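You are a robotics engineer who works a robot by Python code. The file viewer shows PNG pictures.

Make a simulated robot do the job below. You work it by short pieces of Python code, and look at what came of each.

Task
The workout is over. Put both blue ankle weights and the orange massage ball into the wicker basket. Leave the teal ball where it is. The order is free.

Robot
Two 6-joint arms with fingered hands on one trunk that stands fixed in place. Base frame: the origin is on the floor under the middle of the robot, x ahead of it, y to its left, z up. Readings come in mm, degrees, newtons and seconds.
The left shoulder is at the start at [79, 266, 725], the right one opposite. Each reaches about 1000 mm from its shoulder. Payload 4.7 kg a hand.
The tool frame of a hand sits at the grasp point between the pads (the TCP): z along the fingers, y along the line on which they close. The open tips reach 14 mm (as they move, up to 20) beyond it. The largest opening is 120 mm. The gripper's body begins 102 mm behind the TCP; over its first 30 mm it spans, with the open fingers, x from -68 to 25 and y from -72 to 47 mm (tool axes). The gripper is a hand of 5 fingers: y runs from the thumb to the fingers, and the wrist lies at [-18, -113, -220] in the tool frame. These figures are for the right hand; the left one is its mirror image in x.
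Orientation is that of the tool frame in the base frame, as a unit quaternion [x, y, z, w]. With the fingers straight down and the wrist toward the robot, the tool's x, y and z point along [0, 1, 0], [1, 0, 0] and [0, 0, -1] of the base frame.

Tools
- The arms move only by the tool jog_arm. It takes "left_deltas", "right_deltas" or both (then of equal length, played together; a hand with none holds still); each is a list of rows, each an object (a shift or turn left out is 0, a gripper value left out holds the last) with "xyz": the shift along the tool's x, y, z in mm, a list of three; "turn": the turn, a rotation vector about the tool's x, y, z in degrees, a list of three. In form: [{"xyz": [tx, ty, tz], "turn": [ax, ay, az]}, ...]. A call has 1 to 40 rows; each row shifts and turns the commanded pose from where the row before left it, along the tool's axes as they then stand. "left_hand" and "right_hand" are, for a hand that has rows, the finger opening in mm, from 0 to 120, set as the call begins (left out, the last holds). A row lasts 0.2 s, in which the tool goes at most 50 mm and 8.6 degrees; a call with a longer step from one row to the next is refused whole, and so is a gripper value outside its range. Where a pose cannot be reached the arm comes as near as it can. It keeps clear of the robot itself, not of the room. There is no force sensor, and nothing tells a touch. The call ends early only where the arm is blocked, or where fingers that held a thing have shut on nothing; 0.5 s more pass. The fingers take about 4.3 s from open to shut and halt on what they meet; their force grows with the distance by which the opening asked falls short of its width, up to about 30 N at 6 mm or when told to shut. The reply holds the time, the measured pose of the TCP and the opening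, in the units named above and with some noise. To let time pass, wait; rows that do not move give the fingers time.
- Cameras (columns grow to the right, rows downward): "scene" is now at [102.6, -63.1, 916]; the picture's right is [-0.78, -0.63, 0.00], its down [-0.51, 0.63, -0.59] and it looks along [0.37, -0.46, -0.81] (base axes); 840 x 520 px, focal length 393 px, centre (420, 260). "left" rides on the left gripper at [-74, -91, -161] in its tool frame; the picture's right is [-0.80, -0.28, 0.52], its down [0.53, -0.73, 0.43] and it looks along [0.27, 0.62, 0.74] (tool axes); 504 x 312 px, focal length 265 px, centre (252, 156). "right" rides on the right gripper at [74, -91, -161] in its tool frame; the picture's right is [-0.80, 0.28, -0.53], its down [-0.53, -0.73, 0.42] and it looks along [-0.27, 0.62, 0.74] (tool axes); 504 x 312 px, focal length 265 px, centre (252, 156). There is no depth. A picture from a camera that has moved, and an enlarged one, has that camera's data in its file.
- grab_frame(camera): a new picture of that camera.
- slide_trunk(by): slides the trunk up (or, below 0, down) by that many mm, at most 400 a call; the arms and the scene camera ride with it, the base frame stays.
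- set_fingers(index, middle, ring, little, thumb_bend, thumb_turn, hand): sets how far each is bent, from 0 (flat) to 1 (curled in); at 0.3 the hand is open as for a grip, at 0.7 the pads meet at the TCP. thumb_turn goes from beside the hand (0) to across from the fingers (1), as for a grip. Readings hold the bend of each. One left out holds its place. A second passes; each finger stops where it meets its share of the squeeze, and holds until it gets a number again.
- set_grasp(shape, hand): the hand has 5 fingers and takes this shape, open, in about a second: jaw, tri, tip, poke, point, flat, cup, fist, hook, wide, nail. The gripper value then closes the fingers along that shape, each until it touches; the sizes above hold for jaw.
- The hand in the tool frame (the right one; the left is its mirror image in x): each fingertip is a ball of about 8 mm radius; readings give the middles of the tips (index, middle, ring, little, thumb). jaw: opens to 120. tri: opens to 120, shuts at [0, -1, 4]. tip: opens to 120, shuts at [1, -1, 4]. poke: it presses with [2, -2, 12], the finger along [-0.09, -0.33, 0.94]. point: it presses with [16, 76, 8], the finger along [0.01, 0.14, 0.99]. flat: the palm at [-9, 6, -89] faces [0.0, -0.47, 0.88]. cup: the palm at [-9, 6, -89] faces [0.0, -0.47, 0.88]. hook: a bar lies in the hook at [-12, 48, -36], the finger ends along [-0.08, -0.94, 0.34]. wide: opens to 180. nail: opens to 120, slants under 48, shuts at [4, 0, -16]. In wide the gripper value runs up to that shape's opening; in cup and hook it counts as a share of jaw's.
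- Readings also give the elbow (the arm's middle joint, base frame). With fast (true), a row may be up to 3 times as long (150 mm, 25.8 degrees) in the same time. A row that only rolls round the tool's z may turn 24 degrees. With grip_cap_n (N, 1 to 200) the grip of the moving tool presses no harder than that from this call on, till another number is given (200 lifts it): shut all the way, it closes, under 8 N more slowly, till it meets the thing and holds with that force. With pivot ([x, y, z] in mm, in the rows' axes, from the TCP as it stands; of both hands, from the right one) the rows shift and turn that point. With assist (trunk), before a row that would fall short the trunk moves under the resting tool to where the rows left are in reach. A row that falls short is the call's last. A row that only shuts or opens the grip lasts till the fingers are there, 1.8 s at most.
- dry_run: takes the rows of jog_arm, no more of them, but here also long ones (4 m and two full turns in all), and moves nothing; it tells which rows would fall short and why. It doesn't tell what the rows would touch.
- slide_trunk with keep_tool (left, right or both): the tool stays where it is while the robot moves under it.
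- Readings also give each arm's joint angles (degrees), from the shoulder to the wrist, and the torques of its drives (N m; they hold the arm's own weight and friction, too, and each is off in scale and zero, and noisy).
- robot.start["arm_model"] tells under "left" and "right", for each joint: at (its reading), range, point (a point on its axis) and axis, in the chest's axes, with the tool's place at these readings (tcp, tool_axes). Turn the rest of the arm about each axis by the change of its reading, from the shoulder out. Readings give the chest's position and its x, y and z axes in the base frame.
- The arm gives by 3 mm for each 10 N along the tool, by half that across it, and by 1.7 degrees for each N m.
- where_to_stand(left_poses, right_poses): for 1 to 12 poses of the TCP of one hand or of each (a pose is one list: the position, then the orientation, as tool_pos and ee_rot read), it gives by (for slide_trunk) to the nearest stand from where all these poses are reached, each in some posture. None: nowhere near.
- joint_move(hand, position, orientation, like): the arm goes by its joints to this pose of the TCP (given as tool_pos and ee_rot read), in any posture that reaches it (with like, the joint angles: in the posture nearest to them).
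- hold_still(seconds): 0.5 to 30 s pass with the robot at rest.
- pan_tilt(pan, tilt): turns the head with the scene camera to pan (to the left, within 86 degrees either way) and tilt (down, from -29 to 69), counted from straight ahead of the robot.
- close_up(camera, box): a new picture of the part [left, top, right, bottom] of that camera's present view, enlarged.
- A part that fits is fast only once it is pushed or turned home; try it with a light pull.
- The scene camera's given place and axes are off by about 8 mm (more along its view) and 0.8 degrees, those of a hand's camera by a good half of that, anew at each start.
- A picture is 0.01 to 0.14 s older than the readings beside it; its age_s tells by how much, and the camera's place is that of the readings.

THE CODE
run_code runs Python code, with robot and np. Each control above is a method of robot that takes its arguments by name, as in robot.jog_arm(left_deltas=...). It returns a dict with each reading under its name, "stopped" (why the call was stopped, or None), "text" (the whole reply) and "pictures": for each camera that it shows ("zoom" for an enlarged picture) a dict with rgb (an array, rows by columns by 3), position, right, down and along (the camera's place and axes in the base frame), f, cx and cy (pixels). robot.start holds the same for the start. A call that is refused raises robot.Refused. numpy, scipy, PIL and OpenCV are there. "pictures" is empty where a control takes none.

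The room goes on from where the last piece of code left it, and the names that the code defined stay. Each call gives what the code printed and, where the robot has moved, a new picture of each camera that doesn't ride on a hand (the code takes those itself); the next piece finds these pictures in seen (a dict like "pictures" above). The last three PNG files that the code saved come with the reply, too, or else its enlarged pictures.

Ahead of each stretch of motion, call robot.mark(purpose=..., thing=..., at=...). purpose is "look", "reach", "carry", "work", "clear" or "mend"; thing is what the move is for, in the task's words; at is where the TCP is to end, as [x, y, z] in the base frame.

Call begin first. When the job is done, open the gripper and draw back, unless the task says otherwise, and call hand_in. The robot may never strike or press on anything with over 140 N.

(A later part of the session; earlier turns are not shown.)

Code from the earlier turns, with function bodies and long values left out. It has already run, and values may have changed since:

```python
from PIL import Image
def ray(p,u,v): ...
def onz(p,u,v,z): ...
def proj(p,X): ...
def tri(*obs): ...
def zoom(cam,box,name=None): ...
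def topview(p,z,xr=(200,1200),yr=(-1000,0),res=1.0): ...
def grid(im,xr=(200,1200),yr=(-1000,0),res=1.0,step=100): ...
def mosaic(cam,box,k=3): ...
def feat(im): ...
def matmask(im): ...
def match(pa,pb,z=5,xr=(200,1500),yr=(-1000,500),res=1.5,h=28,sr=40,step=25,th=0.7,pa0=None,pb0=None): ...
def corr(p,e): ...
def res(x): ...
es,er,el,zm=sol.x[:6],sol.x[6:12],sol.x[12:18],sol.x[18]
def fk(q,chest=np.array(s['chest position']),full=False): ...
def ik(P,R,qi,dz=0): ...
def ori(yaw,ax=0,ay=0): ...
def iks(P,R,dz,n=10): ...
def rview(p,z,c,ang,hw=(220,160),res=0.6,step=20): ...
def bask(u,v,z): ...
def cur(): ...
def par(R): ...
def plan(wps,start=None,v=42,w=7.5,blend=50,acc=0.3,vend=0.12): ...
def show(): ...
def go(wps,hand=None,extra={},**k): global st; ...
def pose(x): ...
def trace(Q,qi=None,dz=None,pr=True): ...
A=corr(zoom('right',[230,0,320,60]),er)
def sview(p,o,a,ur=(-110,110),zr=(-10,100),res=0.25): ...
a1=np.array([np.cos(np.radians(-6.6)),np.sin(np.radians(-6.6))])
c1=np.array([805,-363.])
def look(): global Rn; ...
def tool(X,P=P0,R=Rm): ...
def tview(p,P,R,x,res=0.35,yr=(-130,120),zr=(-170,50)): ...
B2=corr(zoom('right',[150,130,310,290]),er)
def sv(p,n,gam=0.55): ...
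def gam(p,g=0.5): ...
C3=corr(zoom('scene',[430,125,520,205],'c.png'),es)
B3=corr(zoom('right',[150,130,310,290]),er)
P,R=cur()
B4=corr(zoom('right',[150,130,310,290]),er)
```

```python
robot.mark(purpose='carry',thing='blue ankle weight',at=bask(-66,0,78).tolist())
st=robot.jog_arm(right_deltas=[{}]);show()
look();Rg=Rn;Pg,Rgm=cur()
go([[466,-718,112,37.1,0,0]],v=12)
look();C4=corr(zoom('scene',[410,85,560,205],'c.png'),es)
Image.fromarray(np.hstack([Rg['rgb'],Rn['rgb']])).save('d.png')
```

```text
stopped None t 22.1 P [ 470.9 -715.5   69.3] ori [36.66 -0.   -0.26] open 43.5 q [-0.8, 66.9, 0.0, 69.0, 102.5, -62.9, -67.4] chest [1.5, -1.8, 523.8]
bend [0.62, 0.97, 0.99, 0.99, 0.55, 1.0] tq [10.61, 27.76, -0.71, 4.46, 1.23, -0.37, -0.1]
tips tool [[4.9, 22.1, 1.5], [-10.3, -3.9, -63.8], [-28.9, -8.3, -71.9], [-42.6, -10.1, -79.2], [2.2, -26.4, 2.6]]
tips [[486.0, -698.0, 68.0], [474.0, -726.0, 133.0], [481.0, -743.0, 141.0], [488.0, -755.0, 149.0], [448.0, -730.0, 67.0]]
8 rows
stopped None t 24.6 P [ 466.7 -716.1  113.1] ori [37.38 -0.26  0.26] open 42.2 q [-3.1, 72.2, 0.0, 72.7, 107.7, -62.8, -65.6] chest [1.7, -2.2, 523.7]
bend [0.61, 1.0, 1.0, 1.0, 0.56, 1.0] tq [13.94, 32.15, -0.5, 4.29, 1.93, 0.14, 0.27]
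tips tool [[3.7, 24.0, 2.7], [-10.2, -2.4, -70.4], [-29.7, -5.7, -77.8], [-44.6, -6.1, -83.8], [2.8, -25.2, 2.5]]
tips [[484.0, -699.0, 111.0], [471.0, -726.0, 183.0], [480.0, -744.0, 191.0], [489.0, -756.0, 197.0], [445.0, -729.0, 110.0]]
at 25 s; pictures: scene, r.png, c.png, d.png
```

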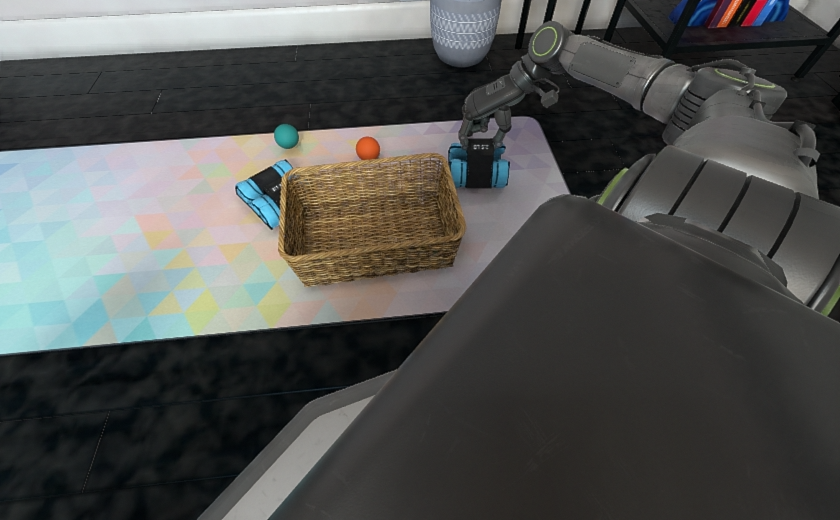

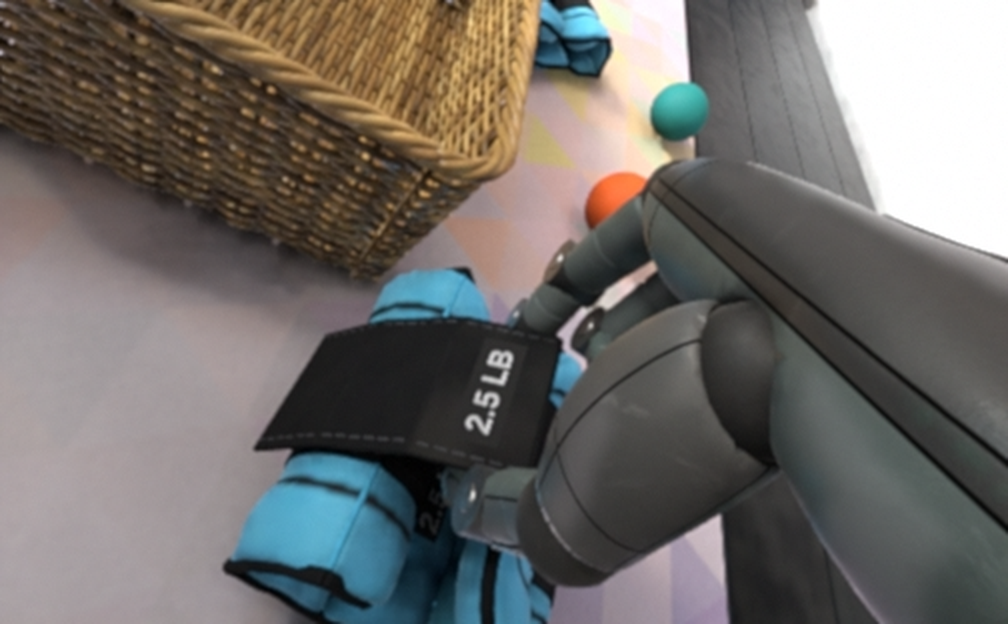

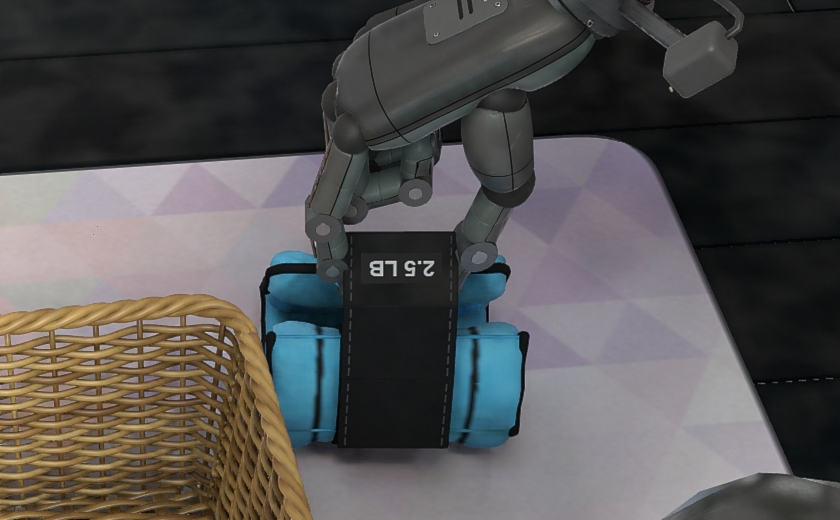

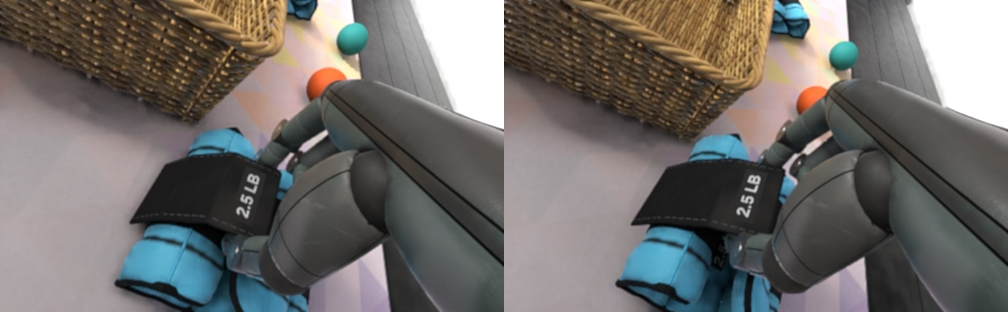

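```python
go([[463,-722,200,37.1,0,0]],v=18)
look();C4=corr(zoom('scene',[400,40,580,205],'c.png'),es)
```

```text
9 rows
stopped None t 26.9 P [ 461.3 -721.9  198.6] ori [37.43  0.36 -0.05] open 42.2 q [-7.2, 83.5, 0.0, 77.9, 117.4, -61.1, -62.4] chest [1.8, -1.9, 522.7]
bend [0.61, 1.0, 1.0, 1.0, 0.56, 0.99] tq [15.02, 33.74, -0.53, 1.48, 2.11, 0.68, 0.3]
tips tool [[4.0, 22.8, 2.9], [-10.2, -2.4, -70.4], [-29.7, -5.7, -77.8], [-44.6, -6.1, -83.8], [3.8, -24.7, 2.5]]
tips [[477.0, -705.0, 196.0], [466.0, -731.0, 269.0], [475.0, -749.0, 276.0], [484.0, -761.0, 282.0], [439.0, -734.0, 196.0]]
at 27 s; pictures: scene, r.png, c.png
```

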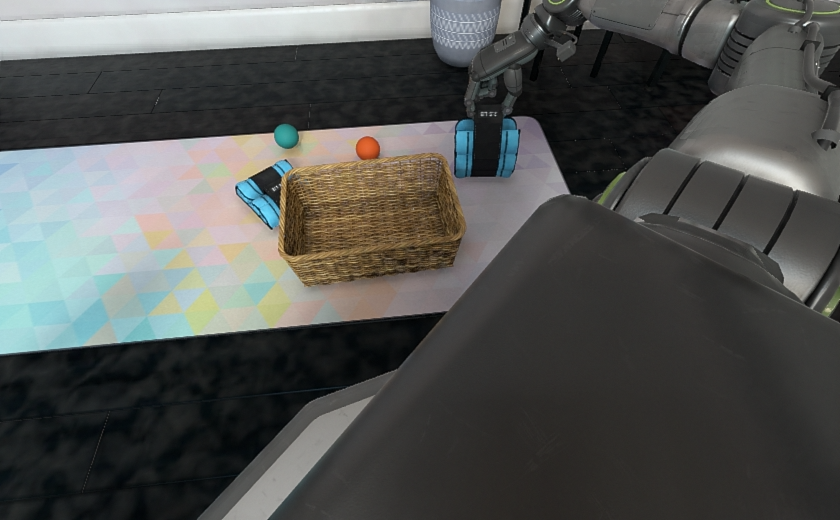

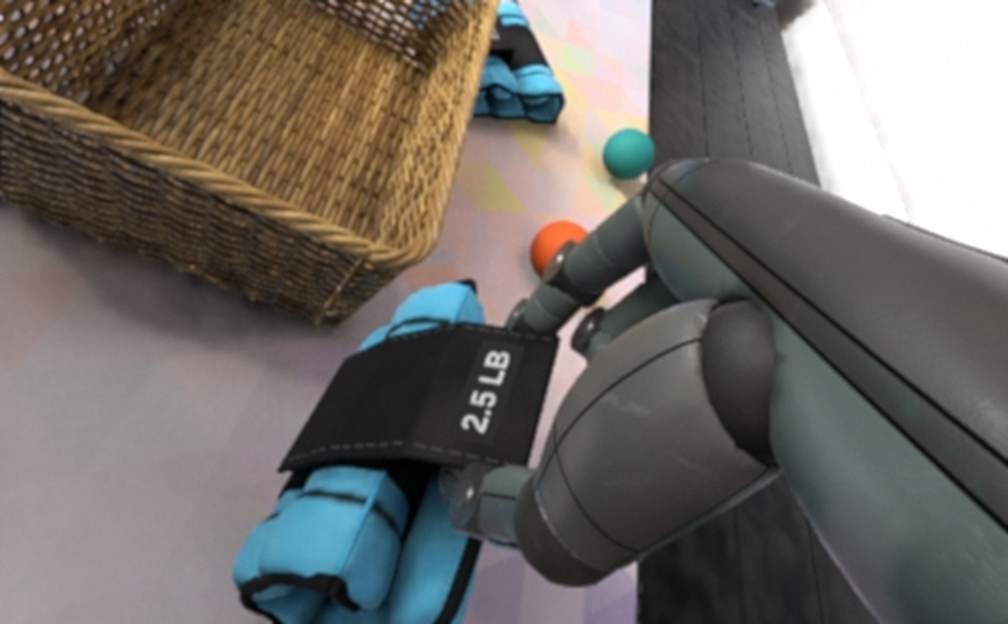

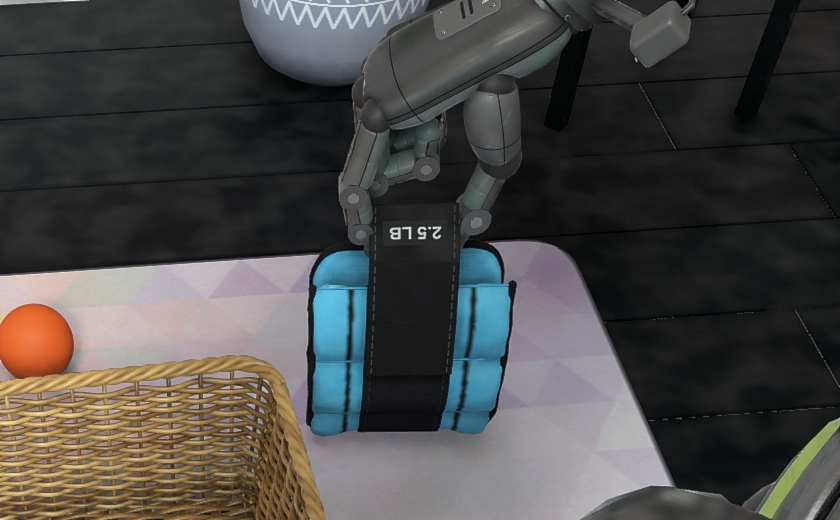

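```python
def onplane(p,u,v,X0,n):
    o,d=ray(p,u,v);return o+d*((np.array(X0)-o)@n)/(d@n)
P,R=cur()
for off in (0,15,30): print(off,onplane(C4,400,434,P+off*R[:,0],R[:,0]))
print(tri((C4,514,283),(Rn,335/2,582/2)),tri((C4,504,360),(Rn,245/2,590/2)))
for yaw in (48.3,-41.7):
    rows,Q=plan([[461,-720,345,37.4,0,0],[*bask(-80,0,345),yaw,0,0],[*bask(-80,0,200),yaw,0,0],[*bask(-80,0,80),yaw,0,0]],v=35,blend=30)
    trace(Q[::2]);print(len(rows),robot.dry_run(right_deltas=rows)['text'].split('\n')[0])
```

```text
0 [ 450.21 -730.58   19.13]
15 [ 443.22 -717.03   33.38]
30 [ 436.24 -703.47   47.64]
(array([ 389.45, -737.71,  187.8 ]), [np.float64(0.6686277690469237), np.float64(0.6686277690468532)]) (array([ 377.49, -728.94,  133.47]), [np.float64(1.268712236907689), np.float64(1.2687122369076445)])
[ 461 -722  204   37    0    0] [ -7  83   0  78 117 -62 -62] 0.0
[ 461 -721  246   37    0    0] [ -9  89   0  79 124 -61 -62] 0.0
[ 461 -720  315   37    0    0] [-16 101   0  79 139 -58 -67] 0.0
[ 466 -670  345   40    0    0] [-22 110   0  86 149 -53 -69] 9.0
[ 473 -600  345   43    0    0] [-18 110   0  97 142 -47 -59] 8.9
[ 480 -531  345   46    0    0] [-21 117   0 107 146 -37 -59] 0.0
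[ 485 -483  313   48    0    0] [-30 126   0 115 164 -23 -75] 14.0
[ 485 -483  243   48    0    0] [-36 123   0 118 164 -15 -80] 47.1
[ 485 -483  174   48    0    0] [-41 119   0 121 164  -9 -86] 88.7
[ 485 -483  114   48    0    0] [-44 115   0 121 164  -7 -92] 128.9
[ 485 -483   84   48    0    0] [-45 112   0 121 164  -6 -95] 150.5
22 right hand would fall short: row 6, 7, 8, 9 (row 6: the arm can't take that pose from this posture; short by 15.0 mm and 0.0 degrees; another posture of the arm reaches the last pose; with assist the robot looks for a place from which the rows are in reach)
[ 461 -722  204   37    0    0] [ -7  83   0  78 117 -62 -62] 0.0
[ 461 -721  244   37    0    0] [ -9  89   0  79 123 -61 -62] 0.0
[ 461 -720  312   37    0    0] [-16 101   0  79 138 -58 -66] 0.0
[ 464 -687  345   26    0    0] [-23 110   0  85 145 -47 -56] 24.4
[ 469 -643  345   12    0    0] [-18 110   0  97 120 -39 -17] 42.2
[ 473 -600  345   -3    0    0] [-13 110   0 113  85 -41  32] 39.8
[ 477 -556  345  -17    0    0] [-10 110   0 126  66 -53  67] 15.9
[ 482 -513  345  -32    0    0] [ 13  84   0 134  58 -95  75] 0.0
[ 485 -483  307  -42    0    0] [  18   66    0  137   46 -115   78] 9.3
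[ 485 -483  239  -42    0    0] [  12   55    0  136   31 -115   69] 3.1
[ 485 -483  171  -42    0    0] [   6   45    0  132   19 -110   60] 0.0
[ 485 -483  114  -42    0    0] [   2   38    0  128   11 -102   55] 0.0
[ 485 -483   84  -42    0    0] [  0  35   0 125   8 -98  53] 0.0
26 right hand would fall short: row 6, 7, 8, 9, 10, 11, 12, 13, 14, 15, 16 (row 6: the arm can't take that pose from this posture; short by 19.0 mm and 2.0 degrees; another posture of the arm reaches the last pose; with assist the robot looks for a place from which the rows are in reach)
at 27 s; pictures: scene
```

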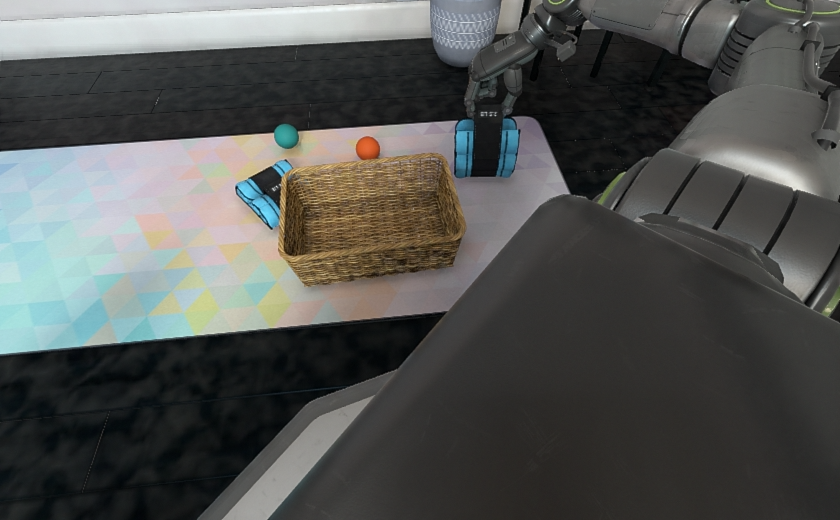

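```python
T=bask(-78,0,0)
for nm,wp in [('a',[[475,-715,330,37.4,0,0],[T[0]+10,T[1]-10,330,48.3,0,0],[T[0],T[1],200,48.3,0,0]]),
           ('b',[[470,-718,330,37.4,0,10],[T[0],T[1],330,48.3,0,10],[T[0],T[1],200,48.3,0,0]]),
           ('c',[[470,-718,330,37.4,0,0],[540,-600,333,44,0,0],[T[0]+20,T[1]-10,330,48.3,0,0],[T[0],T[1],200,48.3,0,0]])]:
    rows,Q=plan(wp,v=30,blend=30)
    print(nm);trace(Q[::2]);print(len(rows),robot.dry_run(right_deltas=rows)['text'].split('\n')[0])
```

```text
a
[ 462 -722  203   37    0    0] [ -7  83   0  77 117 -62 -62] 0.0
[ 465 -720  238   37    0    0] [ -7  87   0  79 121 -62 -61] 0.0
[ 471 -717  295   37    0    0] [ -9  94   0  79 128 -62 -61] 0.0
[ 478 -681  330   39    0    0] [-12 101   0  85 135 -57 -60] 0.0
[ 484 -623  330   42    0    0] [-12 103   0  94 132 -52 -54] 0.0
[ 489 -565  330   45    0    0] [ -4  97   0 103 120 -55 -42] 0.0
[ 494 -508  328   47    0    0] [  5  89   0 110 108 -62 -29] 0.0
[ 492 -487  278   48    0    0] [  5  80   0 113  99 -65 -27] 0.0
[ 488 -483  229   48    0    0] [  3  74   0 113  93 -65 -28] 0.0
[ 486 -482  203   48    0    0] [  2  71   0 112  90 -66 -29] 0.0
20 every row is in reach
b
[ 462 -722  203   37    0    0] [ -6  83   0  77 117 -62 -62] 0.0
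[ 464 -721  239   37    0    3] [ -4  86   0  75 120 -67 -61] 0.0
[ 468 -719  298   37    0    8] [  1  88   0  72 123 -76 -57] 0.0
[ 473 -680  330   39    0   10] [  3  91   0  77 125 -77 -52] 0.0
[ 477 -621  330   42    0   10] [  1  92   0  88 125 -71 -46] 0.0
[ 481 -561  330   45    0   10] [  4  90   0  97 120 -70 -38] 0.0
[ 485 -502  329   47    0   10] [  9  84   0 105 113 -72 -28] 0.0
[ 486 -481  280   48    0    6] [  7  78   0 110 103 -70 -26] 0.0
[ 486 -481  229   48    0    2] [  4  73   0 111  95 -67 -28] 0.0
[ 486 -481  204   48    0    0] [  2  71   0 112  90 -66 -29] 0.0
20 every row is in reach
c
[ 462 -722  203   37    0    0] [ -7  83   0  77 117 -62 -62] 0.0
[ 464 -721  237   37    0    0] [ -8  88   0  79 121 -61 -62] 0.0
[ 468 -719  295   37    0    0] [-10  95   0  79 130 -61 -62] 0.0
[ 487 -690  331   39    0    0] [ -5  96   0  82 127 -63 -56] 0.0
[ 516 -640  332   42    0    0] [  6  89   0  87 114 -69 -46] 0.0
[ 534 -587  333   44    0    0] [ 13  83   0  93 107 -73 -38] 0.0
[ 519 -531  331   47    0    0] [ 11  84   0 103 105 -69 -31] 0.0
[ 502 -490  305   48    0    0] [  9  81   0 111 101 -67 -26] 0.0
[ 494 -485  249   48    0    0] [  5  76   0 112  95 -66 -27] 0.0
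[ 488 -482  213   48    0    0] [  3  72   0 112  91 -66 -29] 0.0
[ 486 -481  200   48    0    0] [  2  70   0 112  89 -66 -29] 0.0
21 every row is in reach
at 27 s; pictures: scene
```

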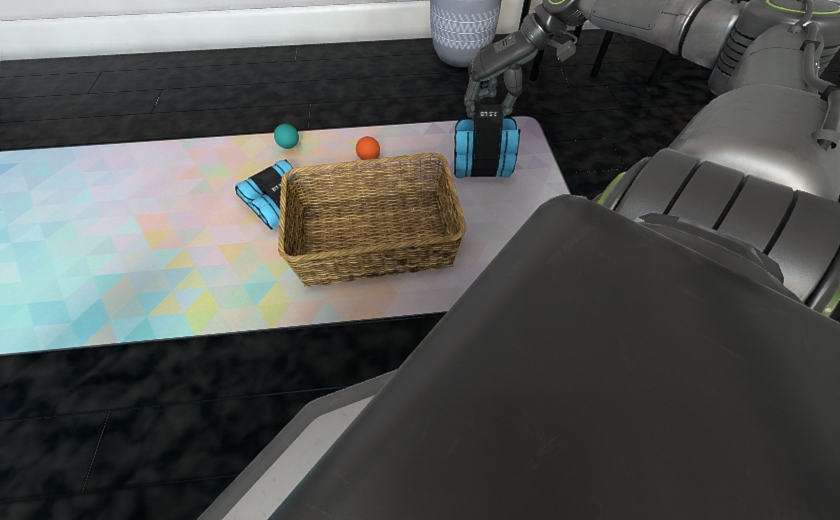

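```python
T=bask(-78,-10,0)
wp=[[468,-723,338,37.4,0,3],[512,-600,340,43,0,4],[T[0]+10,T[1]-6,336,48.3,0,3],[T[0],T[1],205,48.3,0,0]]
rows,Q=plan(wp,v=30,blend=25,acc=0.25)
t=robot.dry_run(right_deltas=rows)['text'].split('\n')[0];print(t)
if t.startswith('every'):
    robot.mark(purpose='carry',thing='blue ankle weight',at=bask(-78,-12,82).tolist())
    go(wp,v=30,blend=25,acc=0.25)
    look();C4=corr(zoom('scene',[260,60,560,300],'c.png'),es)
```

```text
every row is in reach
22 rows
stopped None t 32.2 P [ 479.2 -475.9  205.4] ori [48.06  0.12  0.32] open 42.2 q [1.0, 72.0, 0.0, 114.4, 89.9, -64.6, -27.0] chest [2.0, -1.4, 522.7]
bend [0.61, 1.0, 1.0, 1.0, 0.56, 0.99] tq [17.0, 23.53, -0.14, 4.93, 1.33, 1.9, 0.25]
tips tool [[4.0, 22.8, 2.9], [-10.2, -2.4, -70.4], [-29.7, -5.7, -77.8], [-44.6, -6.1, -83.8], [3.8, -24.7, 2.5]]
tips [[491.0, -456.0, 202.0], [486.0, -485.0, 276.0], [498.0, -500.0, 283.0], [509.0, -510.0, 289.0], [460.0, -492.0, 203.0]]
at 32 s; pictures: scene, r.png, c.png
```

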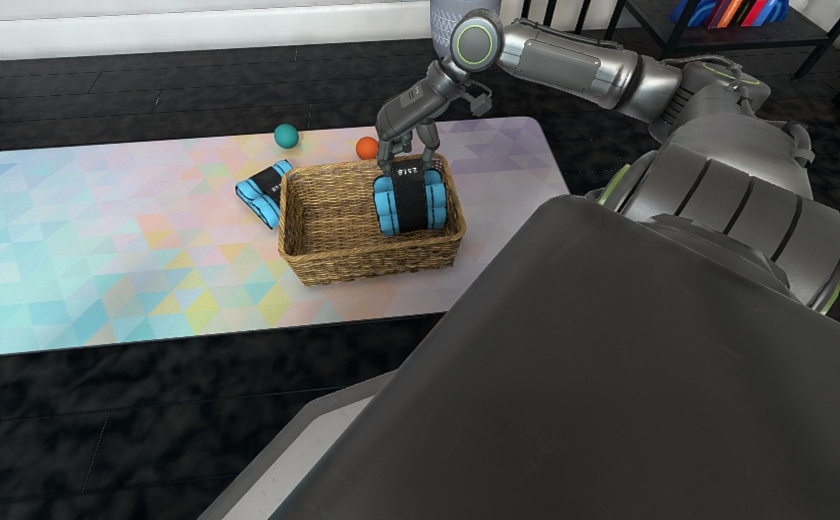

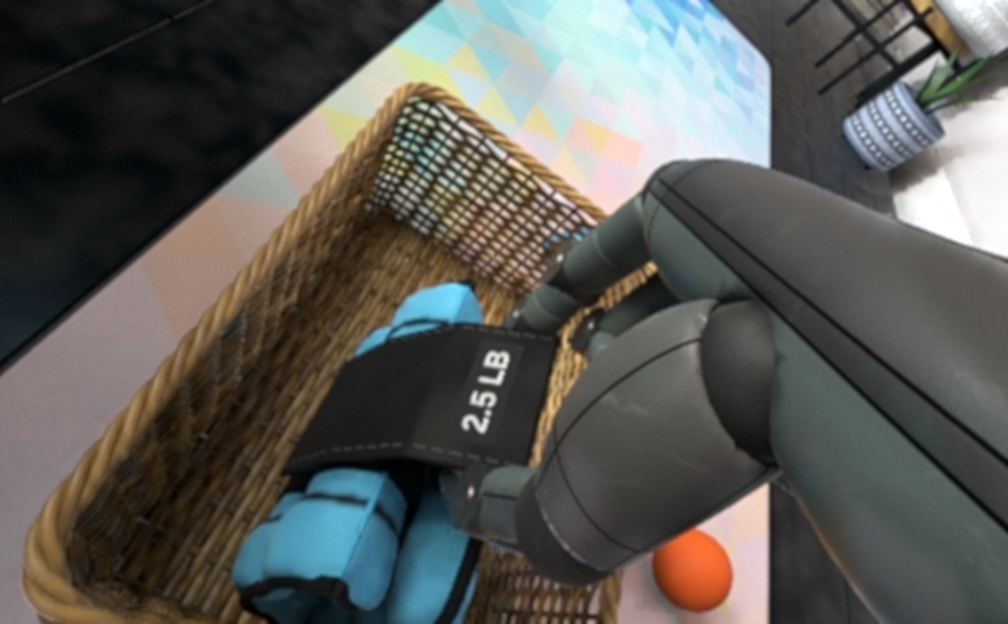

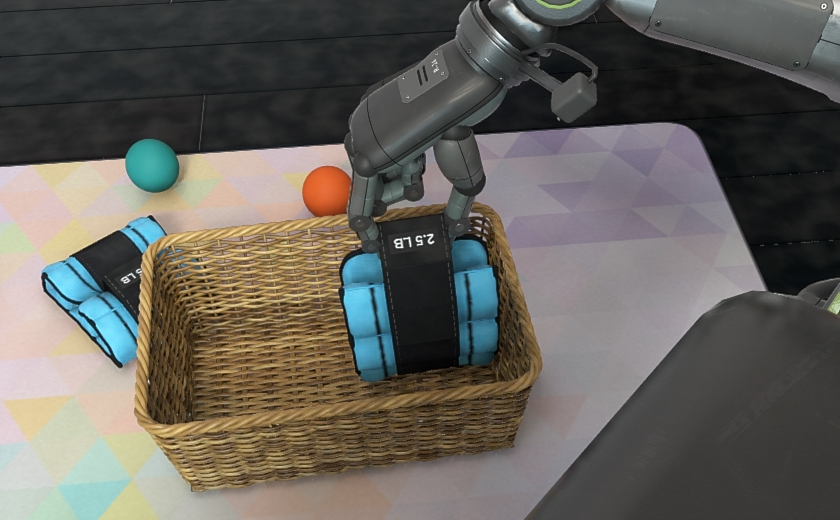

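```python
robot.mark(purpose='carry',thing='blue ankle weight',at=bask(-79,-12,88).tolist())
go([[*bask(-79,-12,88),48.3,0,0]],v=20)
look();C4=corr(zoom('scene',[270,100,520,300],'c.png'),es)
```

```text
10 rows
stopped None t 34.5 P [ 477.1 -472.1   93.8] ori [48.27 -0.43  0.16] open 41.6 q [-1.7, 56.6, 0.0, 107.4, 79.2, -67.0, -37.2] chest [1.7, -1.3, 523.8]
bend [0.64, 1.0, 1.0, 1.0, 0.55, 0.99] tq [12.96, 16.7, -0.5, 5.78, 0.83, 1.71, 0.04]
tips tool [[5.3, 19.4, 1.3], [-10.2, -2.4, -70.4], [-29.7, -5.7, -77.8], [-44.6, -6.1, -83.8], [3.8, -24.7, 2.5]]
tips [[486.0, -454.0, 93.0], [483.0, -481.0, 164.0], [495.0, -497.0, 171.0], [506.0, -507.0, 177.0], [458.0, -488.0, 91.0]]
at 35 s; pictures: scene, r.png, c.png
```

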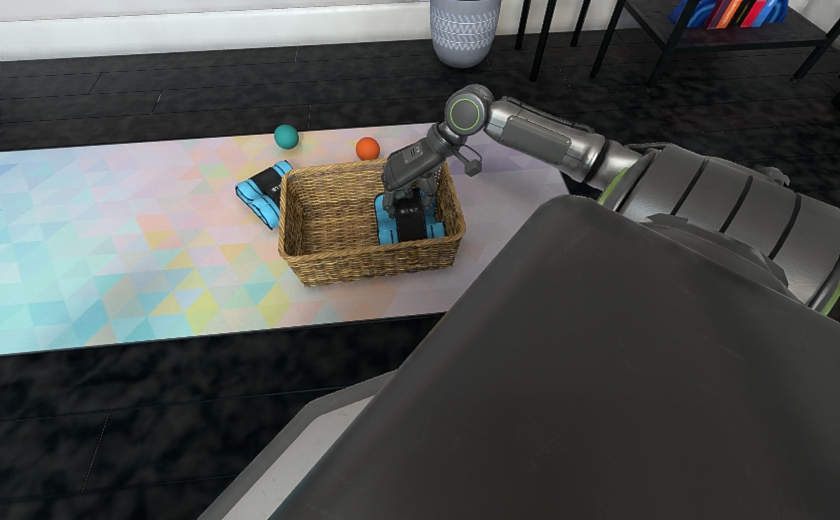

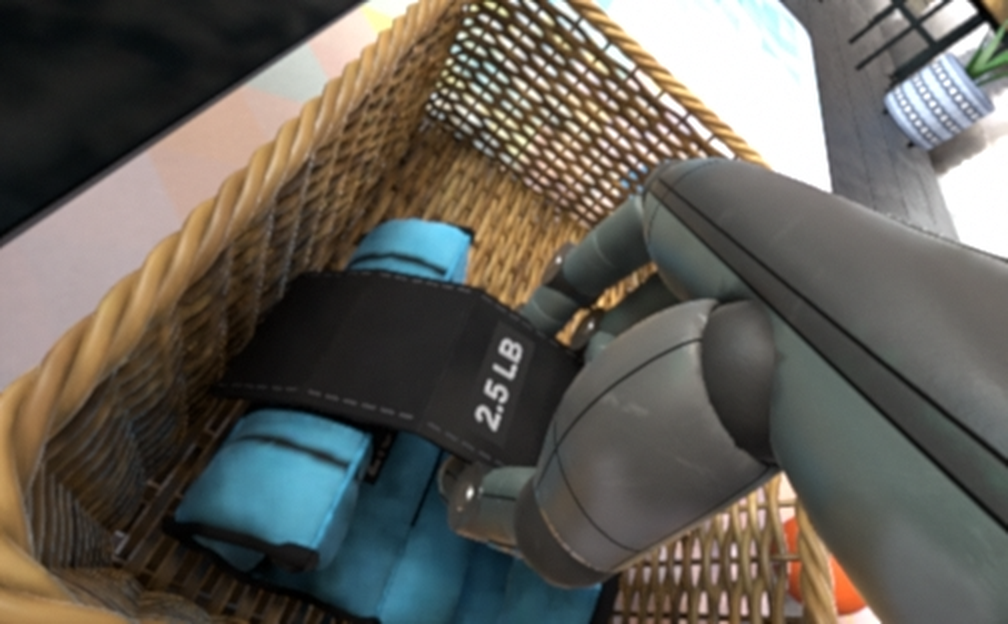

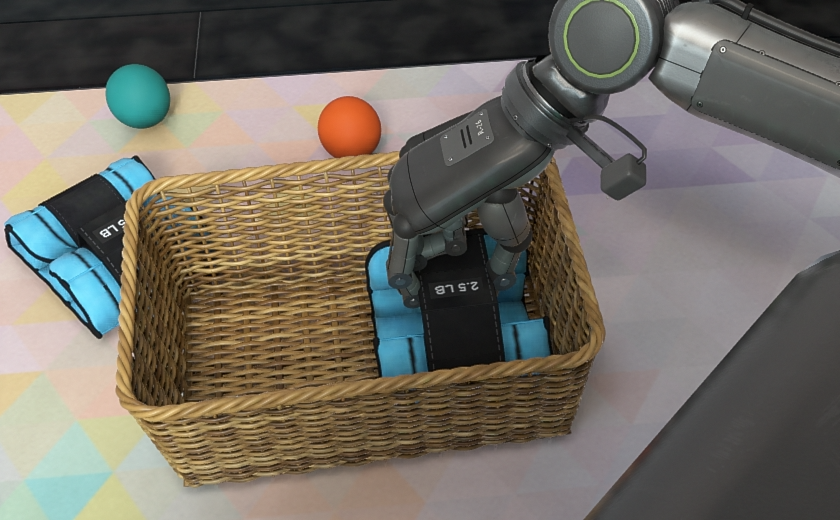

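```python
g1=c1-16*a1
for lean in (5,8,10,12,15): print(lean,ik(np.r_[g1,66],ori(83.4,0,-lean),[51,26,0,27,63,-74,-108],-200))
robot.mark(purpose='clear',thing='blue ankle weight',at=bask(-77,-12,180).tolist())
st=robot.jog_arm(right_deltas=[{}],right_hand=80);show()
look();C4=corr(zoom('scene',[270,100,520,300],'c.png'),es)
```

```text
5 (array([  62.09,   26.9 ,    0.  ,    9.8 ,   60.15,  -79.69, -108.17]), np.float64(1.834817656971088))
8 (array([  54.54,   27.12,    0.  ,   26.7 ,   60.76,  -82.08, -101.6 ]), np.float64(5.719405711152388e-13))
10 (array([ 51.72,  27.23,   0.  ,  32.74,  61.14, -81.97, -99.9 ]), np.float64(3.044762948301731e-13))
12 (array([ 49.45,  27.33,   0.  ,  37.43,  61.46, -81.44, -98.89]), np.float64(5.225977374512498e-13))
15 (array([ 46.59,  27.45,   0.  ,  43.13,  61.86, -80.24, -98.07]), np.float64(1.3410208179314983e-12))
stopped None t 36.8 P [ 477.1 -471.5   89.1] ori [48.16 -0.38 -0.35] open 79.7 q [-1.9, 56.0, 0.0, 107.6, 78.2, -66.9, -37.2] chest [1.8, -1.4, 523.8]
bend [0.43, 0.93, 0.95, 0.96, 0.43, 0.99] tq [11.74, 20.41, -0.63, 5.69, 0.31, 1.07, -0.08]
tips tool [[-0.5, 47.9, 4.9], [-10.2, -4.4, -56.3], [-28.7, -8.6, -66.2], [-43.1, -9.1, -74.3], [0.5, -50.2, 3.5]]
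tips [[509.0, -436.0, 85.0], [481.0, -482.0, 145.0], [492.0, -497.0, 155.0], [502.0, -507.0, 164.0], [443.0, -509.0, 85.0]]
at 37 s; pictures: scene, r.png, c.png
```

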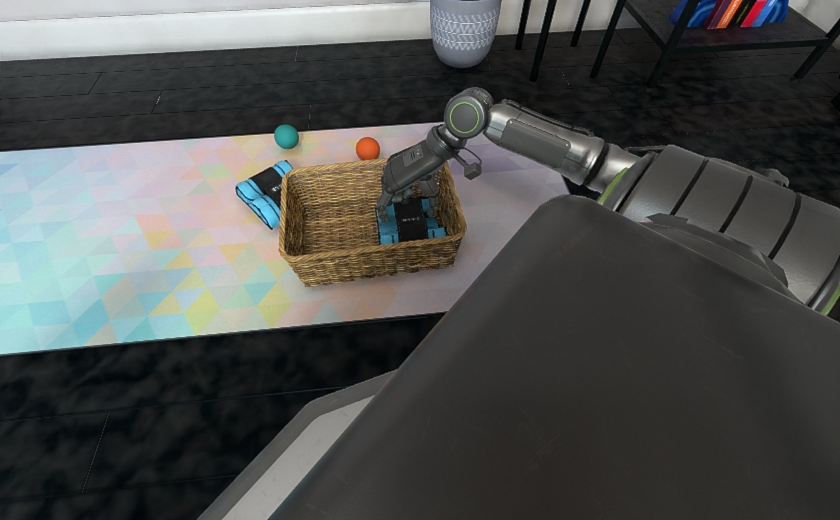

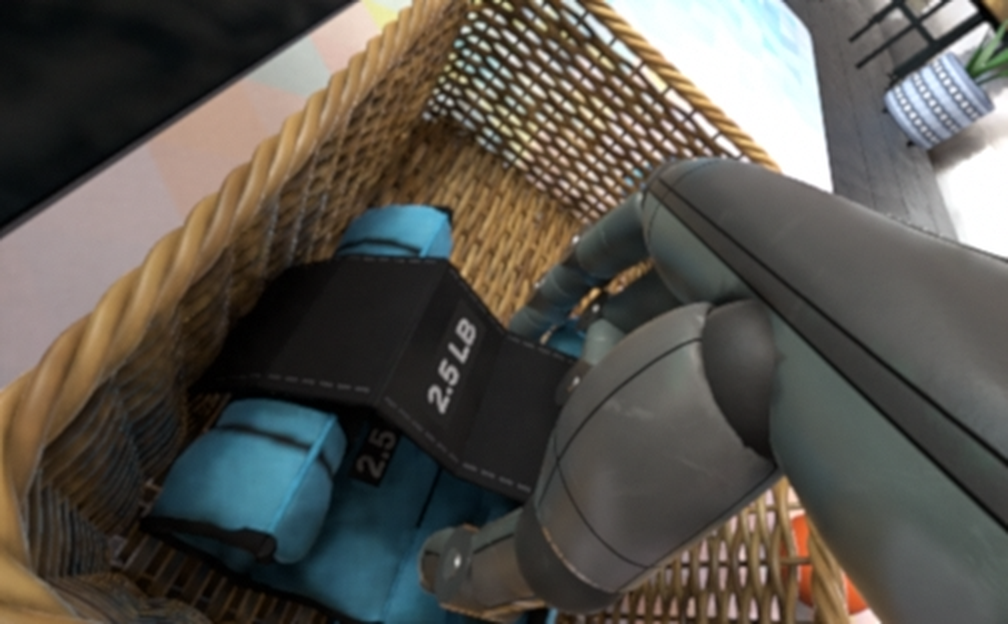

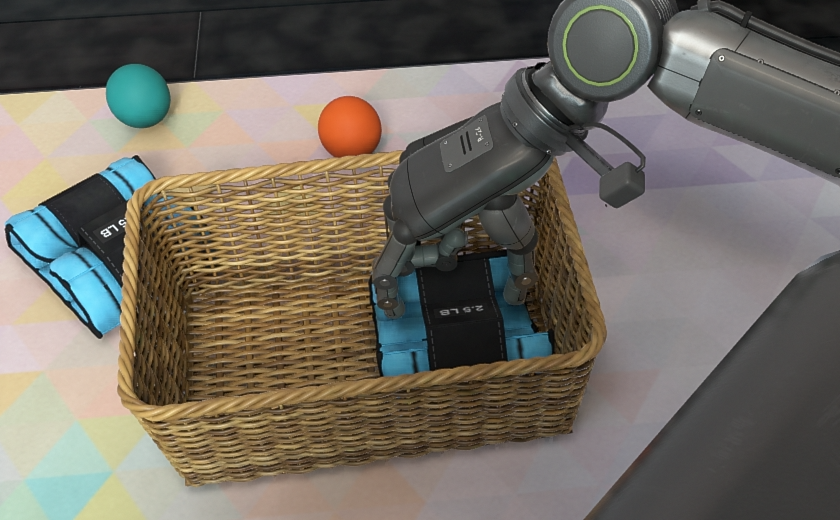

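```python
wp=[[480,-470,180,50,0,0],[785,-361,172,83.4,0,-12],[g1[0],g1[1],112,83.4,0,-12]]
rows,Q=plan(wp,blend=35)
t=robot.dry_run(right_deltas=rows)['text'].split('\n')[0];print(t)
if t.startswith('every'):
    robot.mark(purpose='reach',thing='second blue ankle weight',at=[float(g1[0]),float(g1[1]),67])
    go(wp,blend=35)
    look();C5=corr(zoom('scene',[215,120,335,235],'c.png'),es);B5=corr(zoom('right',[130,130,310,300]),er);sv(B5,'a.png')
```

```text
every row is in reach
15 rows
stopped None t 40.3 P [ 792.1 -361.6  110.7] ori [ 83.54  -0.08 -11.61] open 79.8 q [49.8, 28.9, 0.0, 44.4, 61.9, -86.3, -93.0] chest [2.7, 0.5, 523.3]
bend [0.43, 0.93, 0.95, 0.96, 0.43, 0.99] tq [31.49, 12.31, -0.17, 9.01, 1.19, 0.4, 0.02]
tips tool [[-0.5, 47.9, 4.9], [-10.2, -4.4, -56.3], [-28.7, -8.6, -66.2], [-43.1, -9.1, -74.3], [-0.6, -50.0, 4.5]]
tips [[799.0, -314.0, 106.0], [790.0, -366.0, 168.0], [806.0, -372.0, 181.0], [818.0, -374.0, 192.0], [788.0, -411.0, 106.0]]
at 40 s; pictures: scene, r.png, c.png, a.png
```

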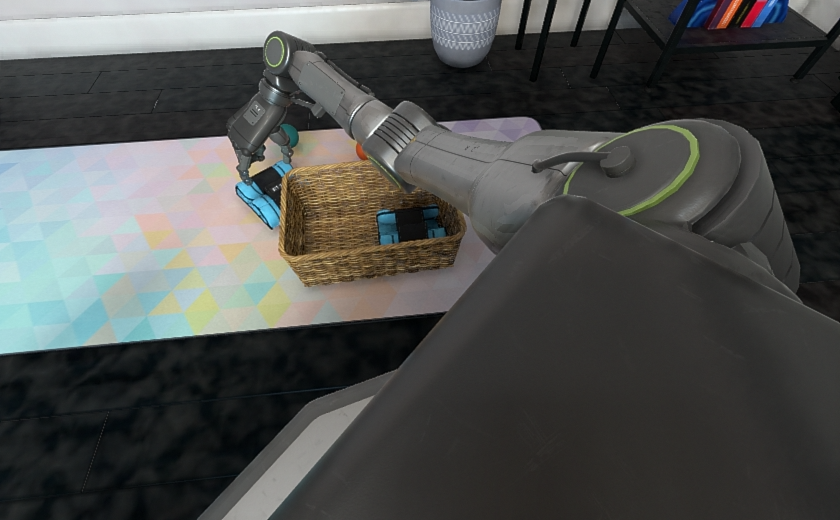

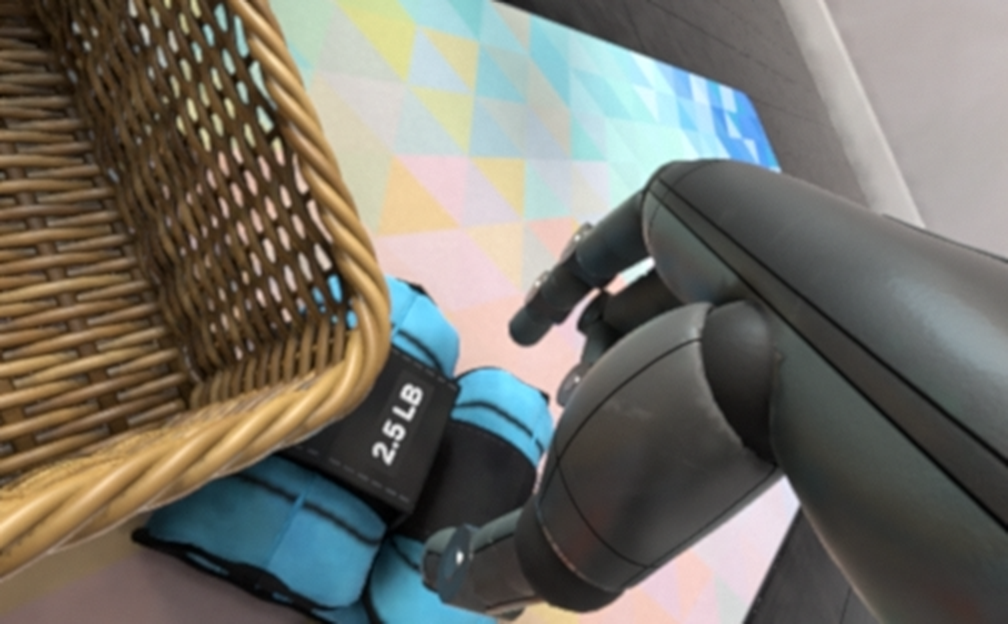

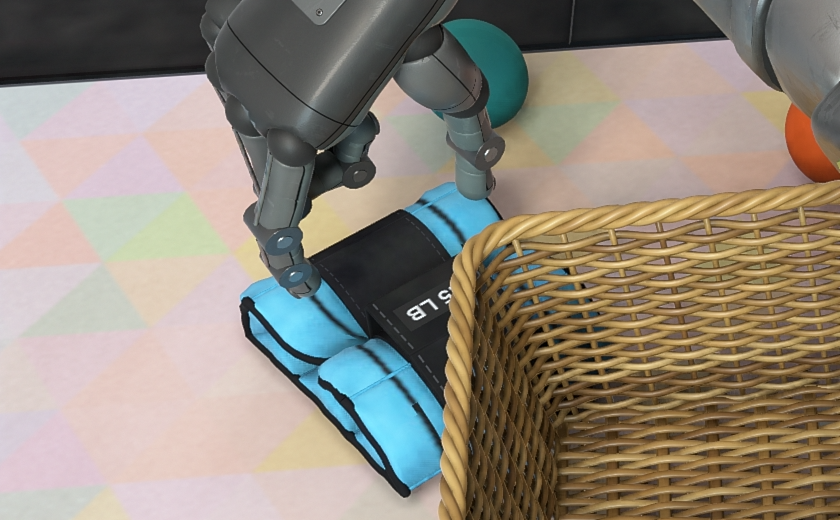

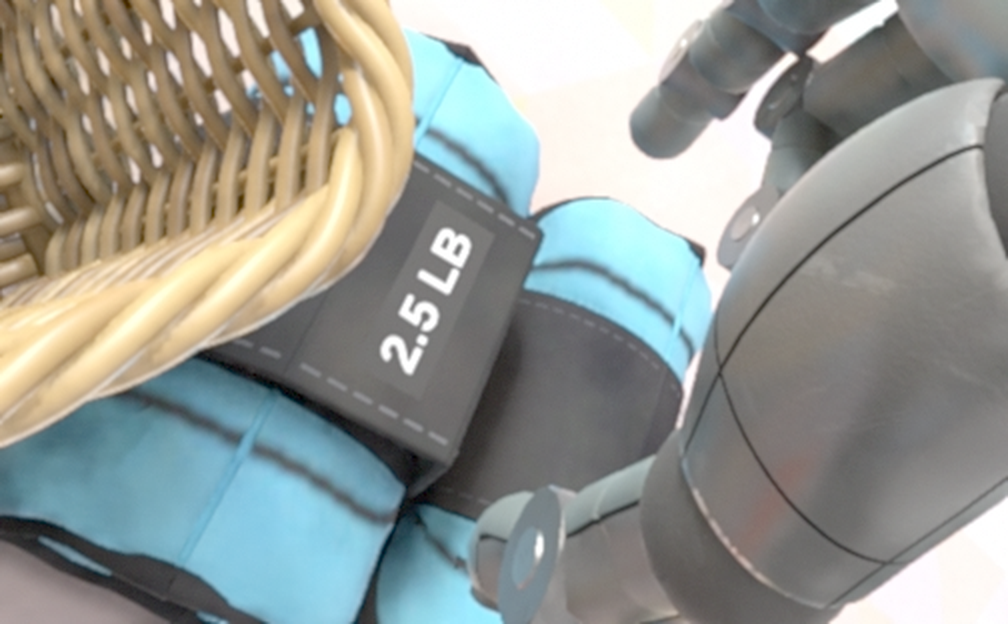

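```python
print('elbow',st['right_elbow'])
q,e=ik(np.r_[g1,66],ori(83.4,0,-12),st['right_joint angles'],-200);print(q,fk(q,np.array(st['chest position']),True)[2])
LR,e=tri((B5,455/2,460/2),(A,436/2,102/2));print('labelR',LR,e)
LL,e=tri((B5,546/2,232/2),(C5,366,301));print('labelL',LL,e)
print(onz(B5,546/2,232/2,LR[2]))
print('peakR',onz(B5,283/2,385/2,69))
print('FL',tri((B5,698/2,248/2),(C5,246,303)))
print('midR',tri((B5,178/2,578/2),(A,327/2,293/2)))
im1=sview(gam(A),LR,a1,ur=(-60,60),zr=(30,100),res=0.15)
im2=sview(gam(B5),LR,a1,ur=(-60,60),zr=(30,100),res=0.15)
Image.fromarray(np.vstack([im1,im2])).save('a.png')
```

```text
elbow [428.7, -418.9, 324.2]
[ 49.45  27.33   0.    37.43  61.46 -81.44 -98.89] [array([  70.8 , -189.8 ,  523.66]), array([  87.82, -262.97,  531.13]), array([ 428.24, -408.3 ,  315.83]), array([ 529.44, -436.5 ,  285.89]), array([ 748.72, -469.05,  285.18]), array([ 761.66, -437.33,  242.23])]
labelR [ 787.54 -392.75   75.99] [np.float64(0.16569261554097525), np.float64(0.16569261554087458)]
labelL [ 794.47 -335.87   77.98] [np.float64(1.3948834757800976), np.float64(1.3948834757802382)]
[ 794.19 -335.64   75.99]
peakR [ 749.69 -390.94   69.  ]
FL (array([ 860.51, -302.98,   60.6 ]), [np.float64(1.171673163616439), np.float64(1.171673163616657)])
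midR (array([ 749.13, -426.16,   59.68]), [np.float64(0.2670742336431255), np.float64(0.26707423364314015)])
at 40 s; pictures: a.png
```

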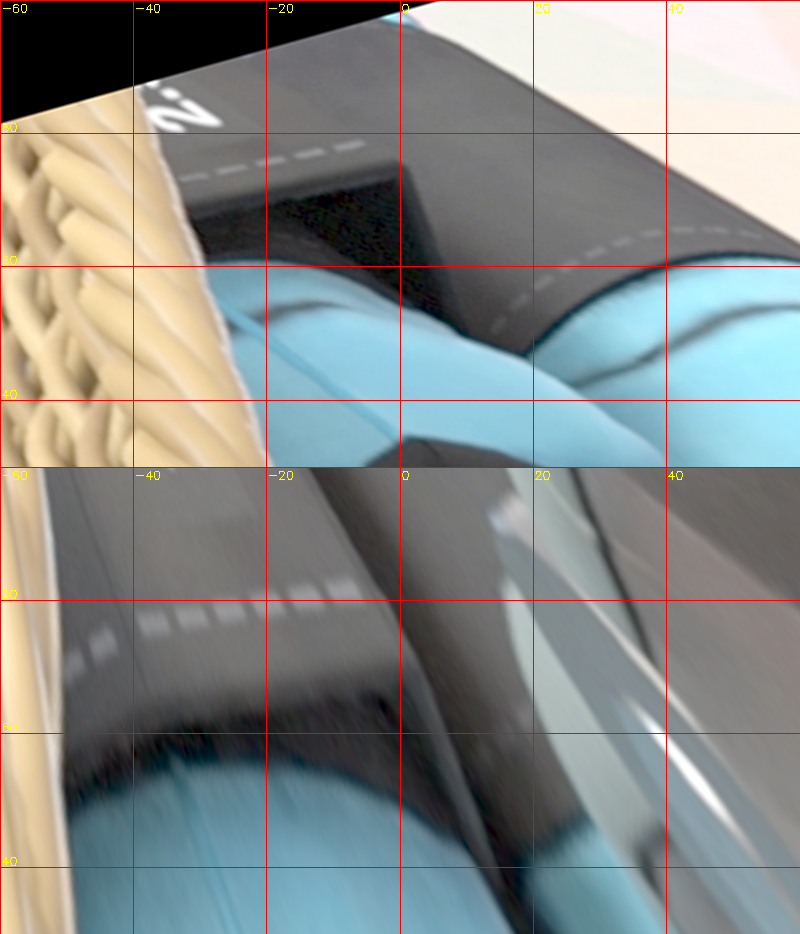

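```python
robot.mark(purpose='reach',thing='second blue ankle weight',at=[785,-364.4,68])
go([[785,-364.4,68,83.4,0,-12]],v=20)
look();C5=corr(zoom('scene',[215,120,335,235],'c.png'),es);B6=corr(zoom('right',[150,130,310,290]),er);sv(B6,'a.png')
```

```text
6 rows
stopped None t 41.9 P [ 783.4 -362.8   71.4] ori [ 83.64  -0.21 -12.06] open 79.9 q [47.8, 28.0, 0.0, 42.0, 62.0, -83.0, -96.7] chest [2.4, 0.6, 523.4]
bend [0.43, 0.93, 0.95, 0.96, 0.43, 0.99] tq [28.22, 11.49, -0.54, 7.08, 0.58, 0.02, -0.07]
tips tool [[-1.3, 48.5, 3.4], [-10.2, -4.4, -56.3], [-28.7, -8.6, -66.2], [-43.1, -9.1, -74.3], [-0.6, -50.0, 4.5]]
tips [[791.0, -315.0, 69.0], [781.0, -367.0, 129.0], [797.0, -373.0, 142.0], [809.0, -375.0, 153.0], [779.0, -413.0, 67.0]]
at 42 s; pictures: scene, r.png, c.png, a.png
```

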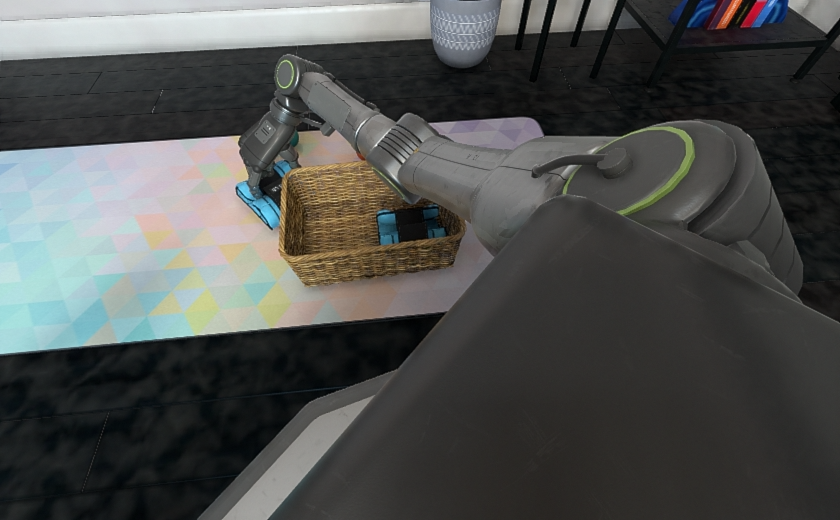

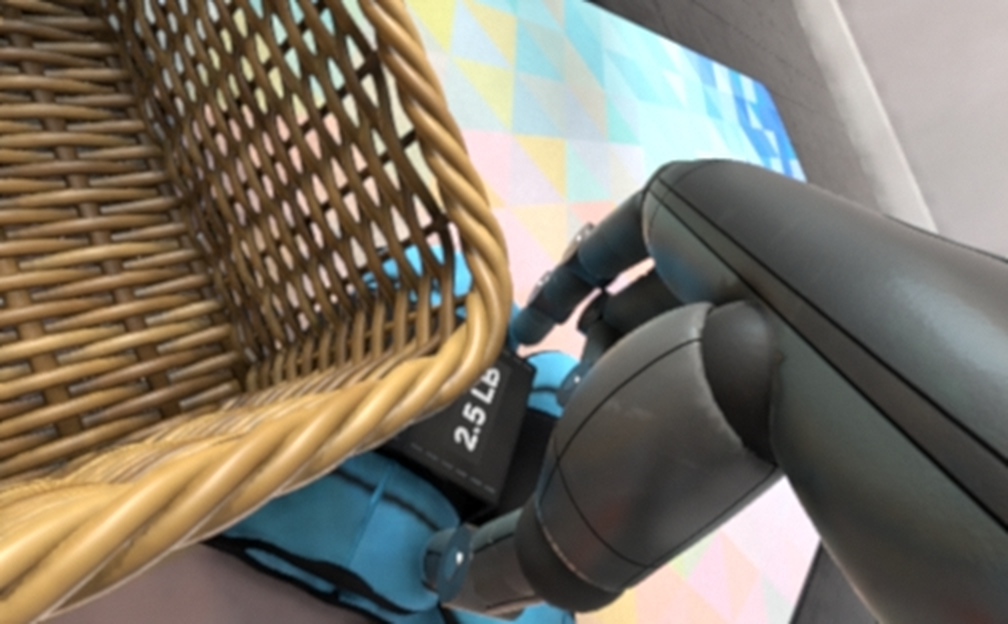

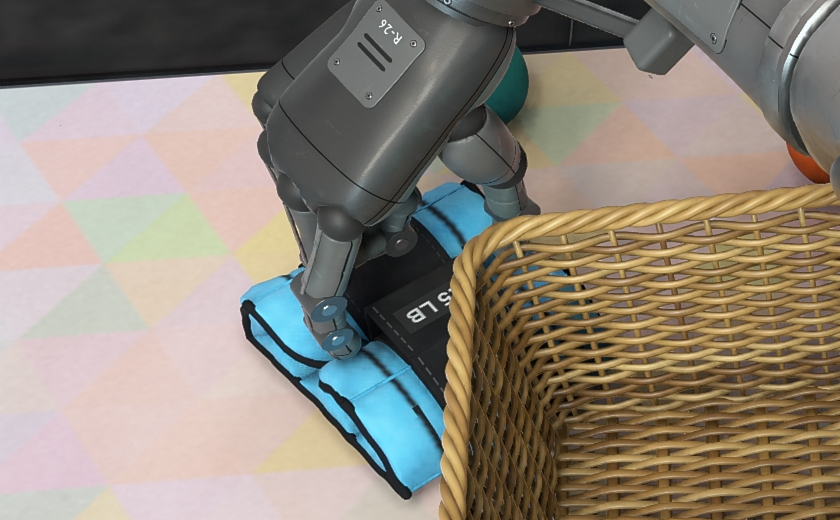

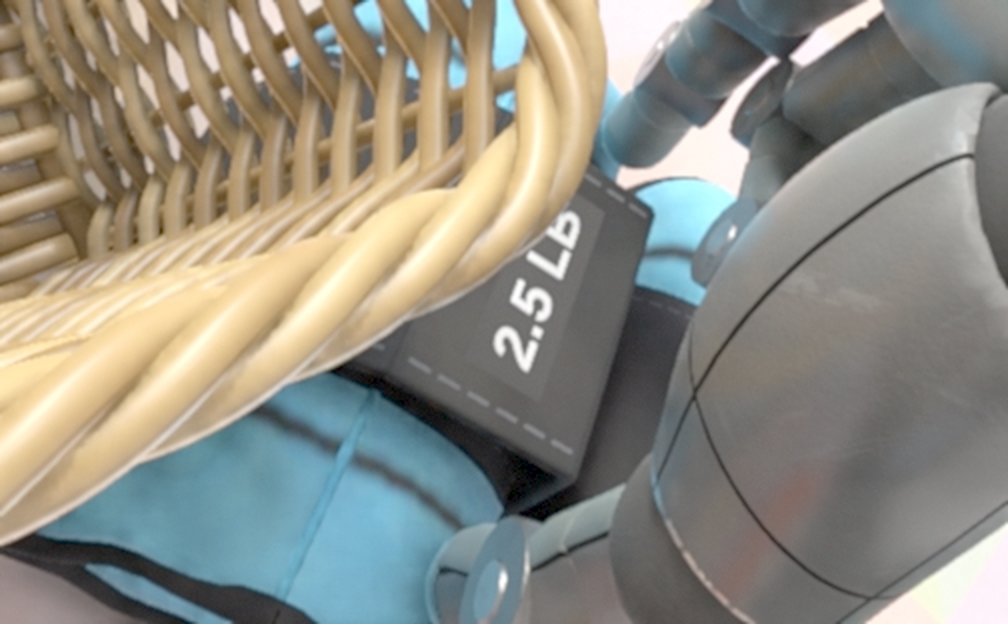

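```python
print('labelR',tri((B6,575/2,478/2),(A,436/2,102/2)),tri((B6,575/2,478/2),(B5,455/2,460/2)),'L',onz(B6,655/2,208/2,76))
P,R=cur();d=R.T@np.array([3,-1,-3.])
robot.mark(purpose='reach',thing='second blue ankle weight',at=[786.5,-364,67])
st=robot.jog_arm(right_deltas=[{'xyz':d.tolist()}]+[{}]*6,right_hand=0);show()
look();C5=corr(zoom('scene',[215,120,335,235],'c.png'),es);B7=corr(zoom('right',[150,130,310,290]),er);sv(B7,'a.png')
```

```text
labelR (array([ 784.58, -394.72,   77.47]), [np.float64(0.11608072087075834), np.float64(0.1160807208707117)]) (array([ 793.33, -390.66,   66.92]), [np.float64(0.2545850732801682), np.float64(0.25458507328016294)]) L [ 792.25 -336.21   76.  ]
stopped None t 43.8 P [ 786.4 -363.9   70.3] ori [ 83.39  -0.28 -12.75] open 60.3 q [48.1, 27.9, 0.0, 40.9, 62.1, -82.1, -97.8] chest [2.4, 0.7, 523.3]
bend [0.48, 0.93, 0.95, 0.96, 0.5, 1.0] tq [26.19, 12.28, -0.7, 6.38, 0.17, -0.43, 0.01]
tips tool [[-1.3, 40.4, 5.3], [-10.2, -4.4, -56.3], [-28.7, -8.6, -66.2], [-43.1, -9.1, -74.3], [-1.1, -37.7, 3.4]]
tips [[793.0, -324.0, 66.0], [783.0, -368.0, 127.0], [799.0, -374.0, 141.0], [811.0, -376.0, 152.0], [784.0, -402.0, 67.0]]
at 44 s; pictures: scene, r.png, c.png, a.png
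```

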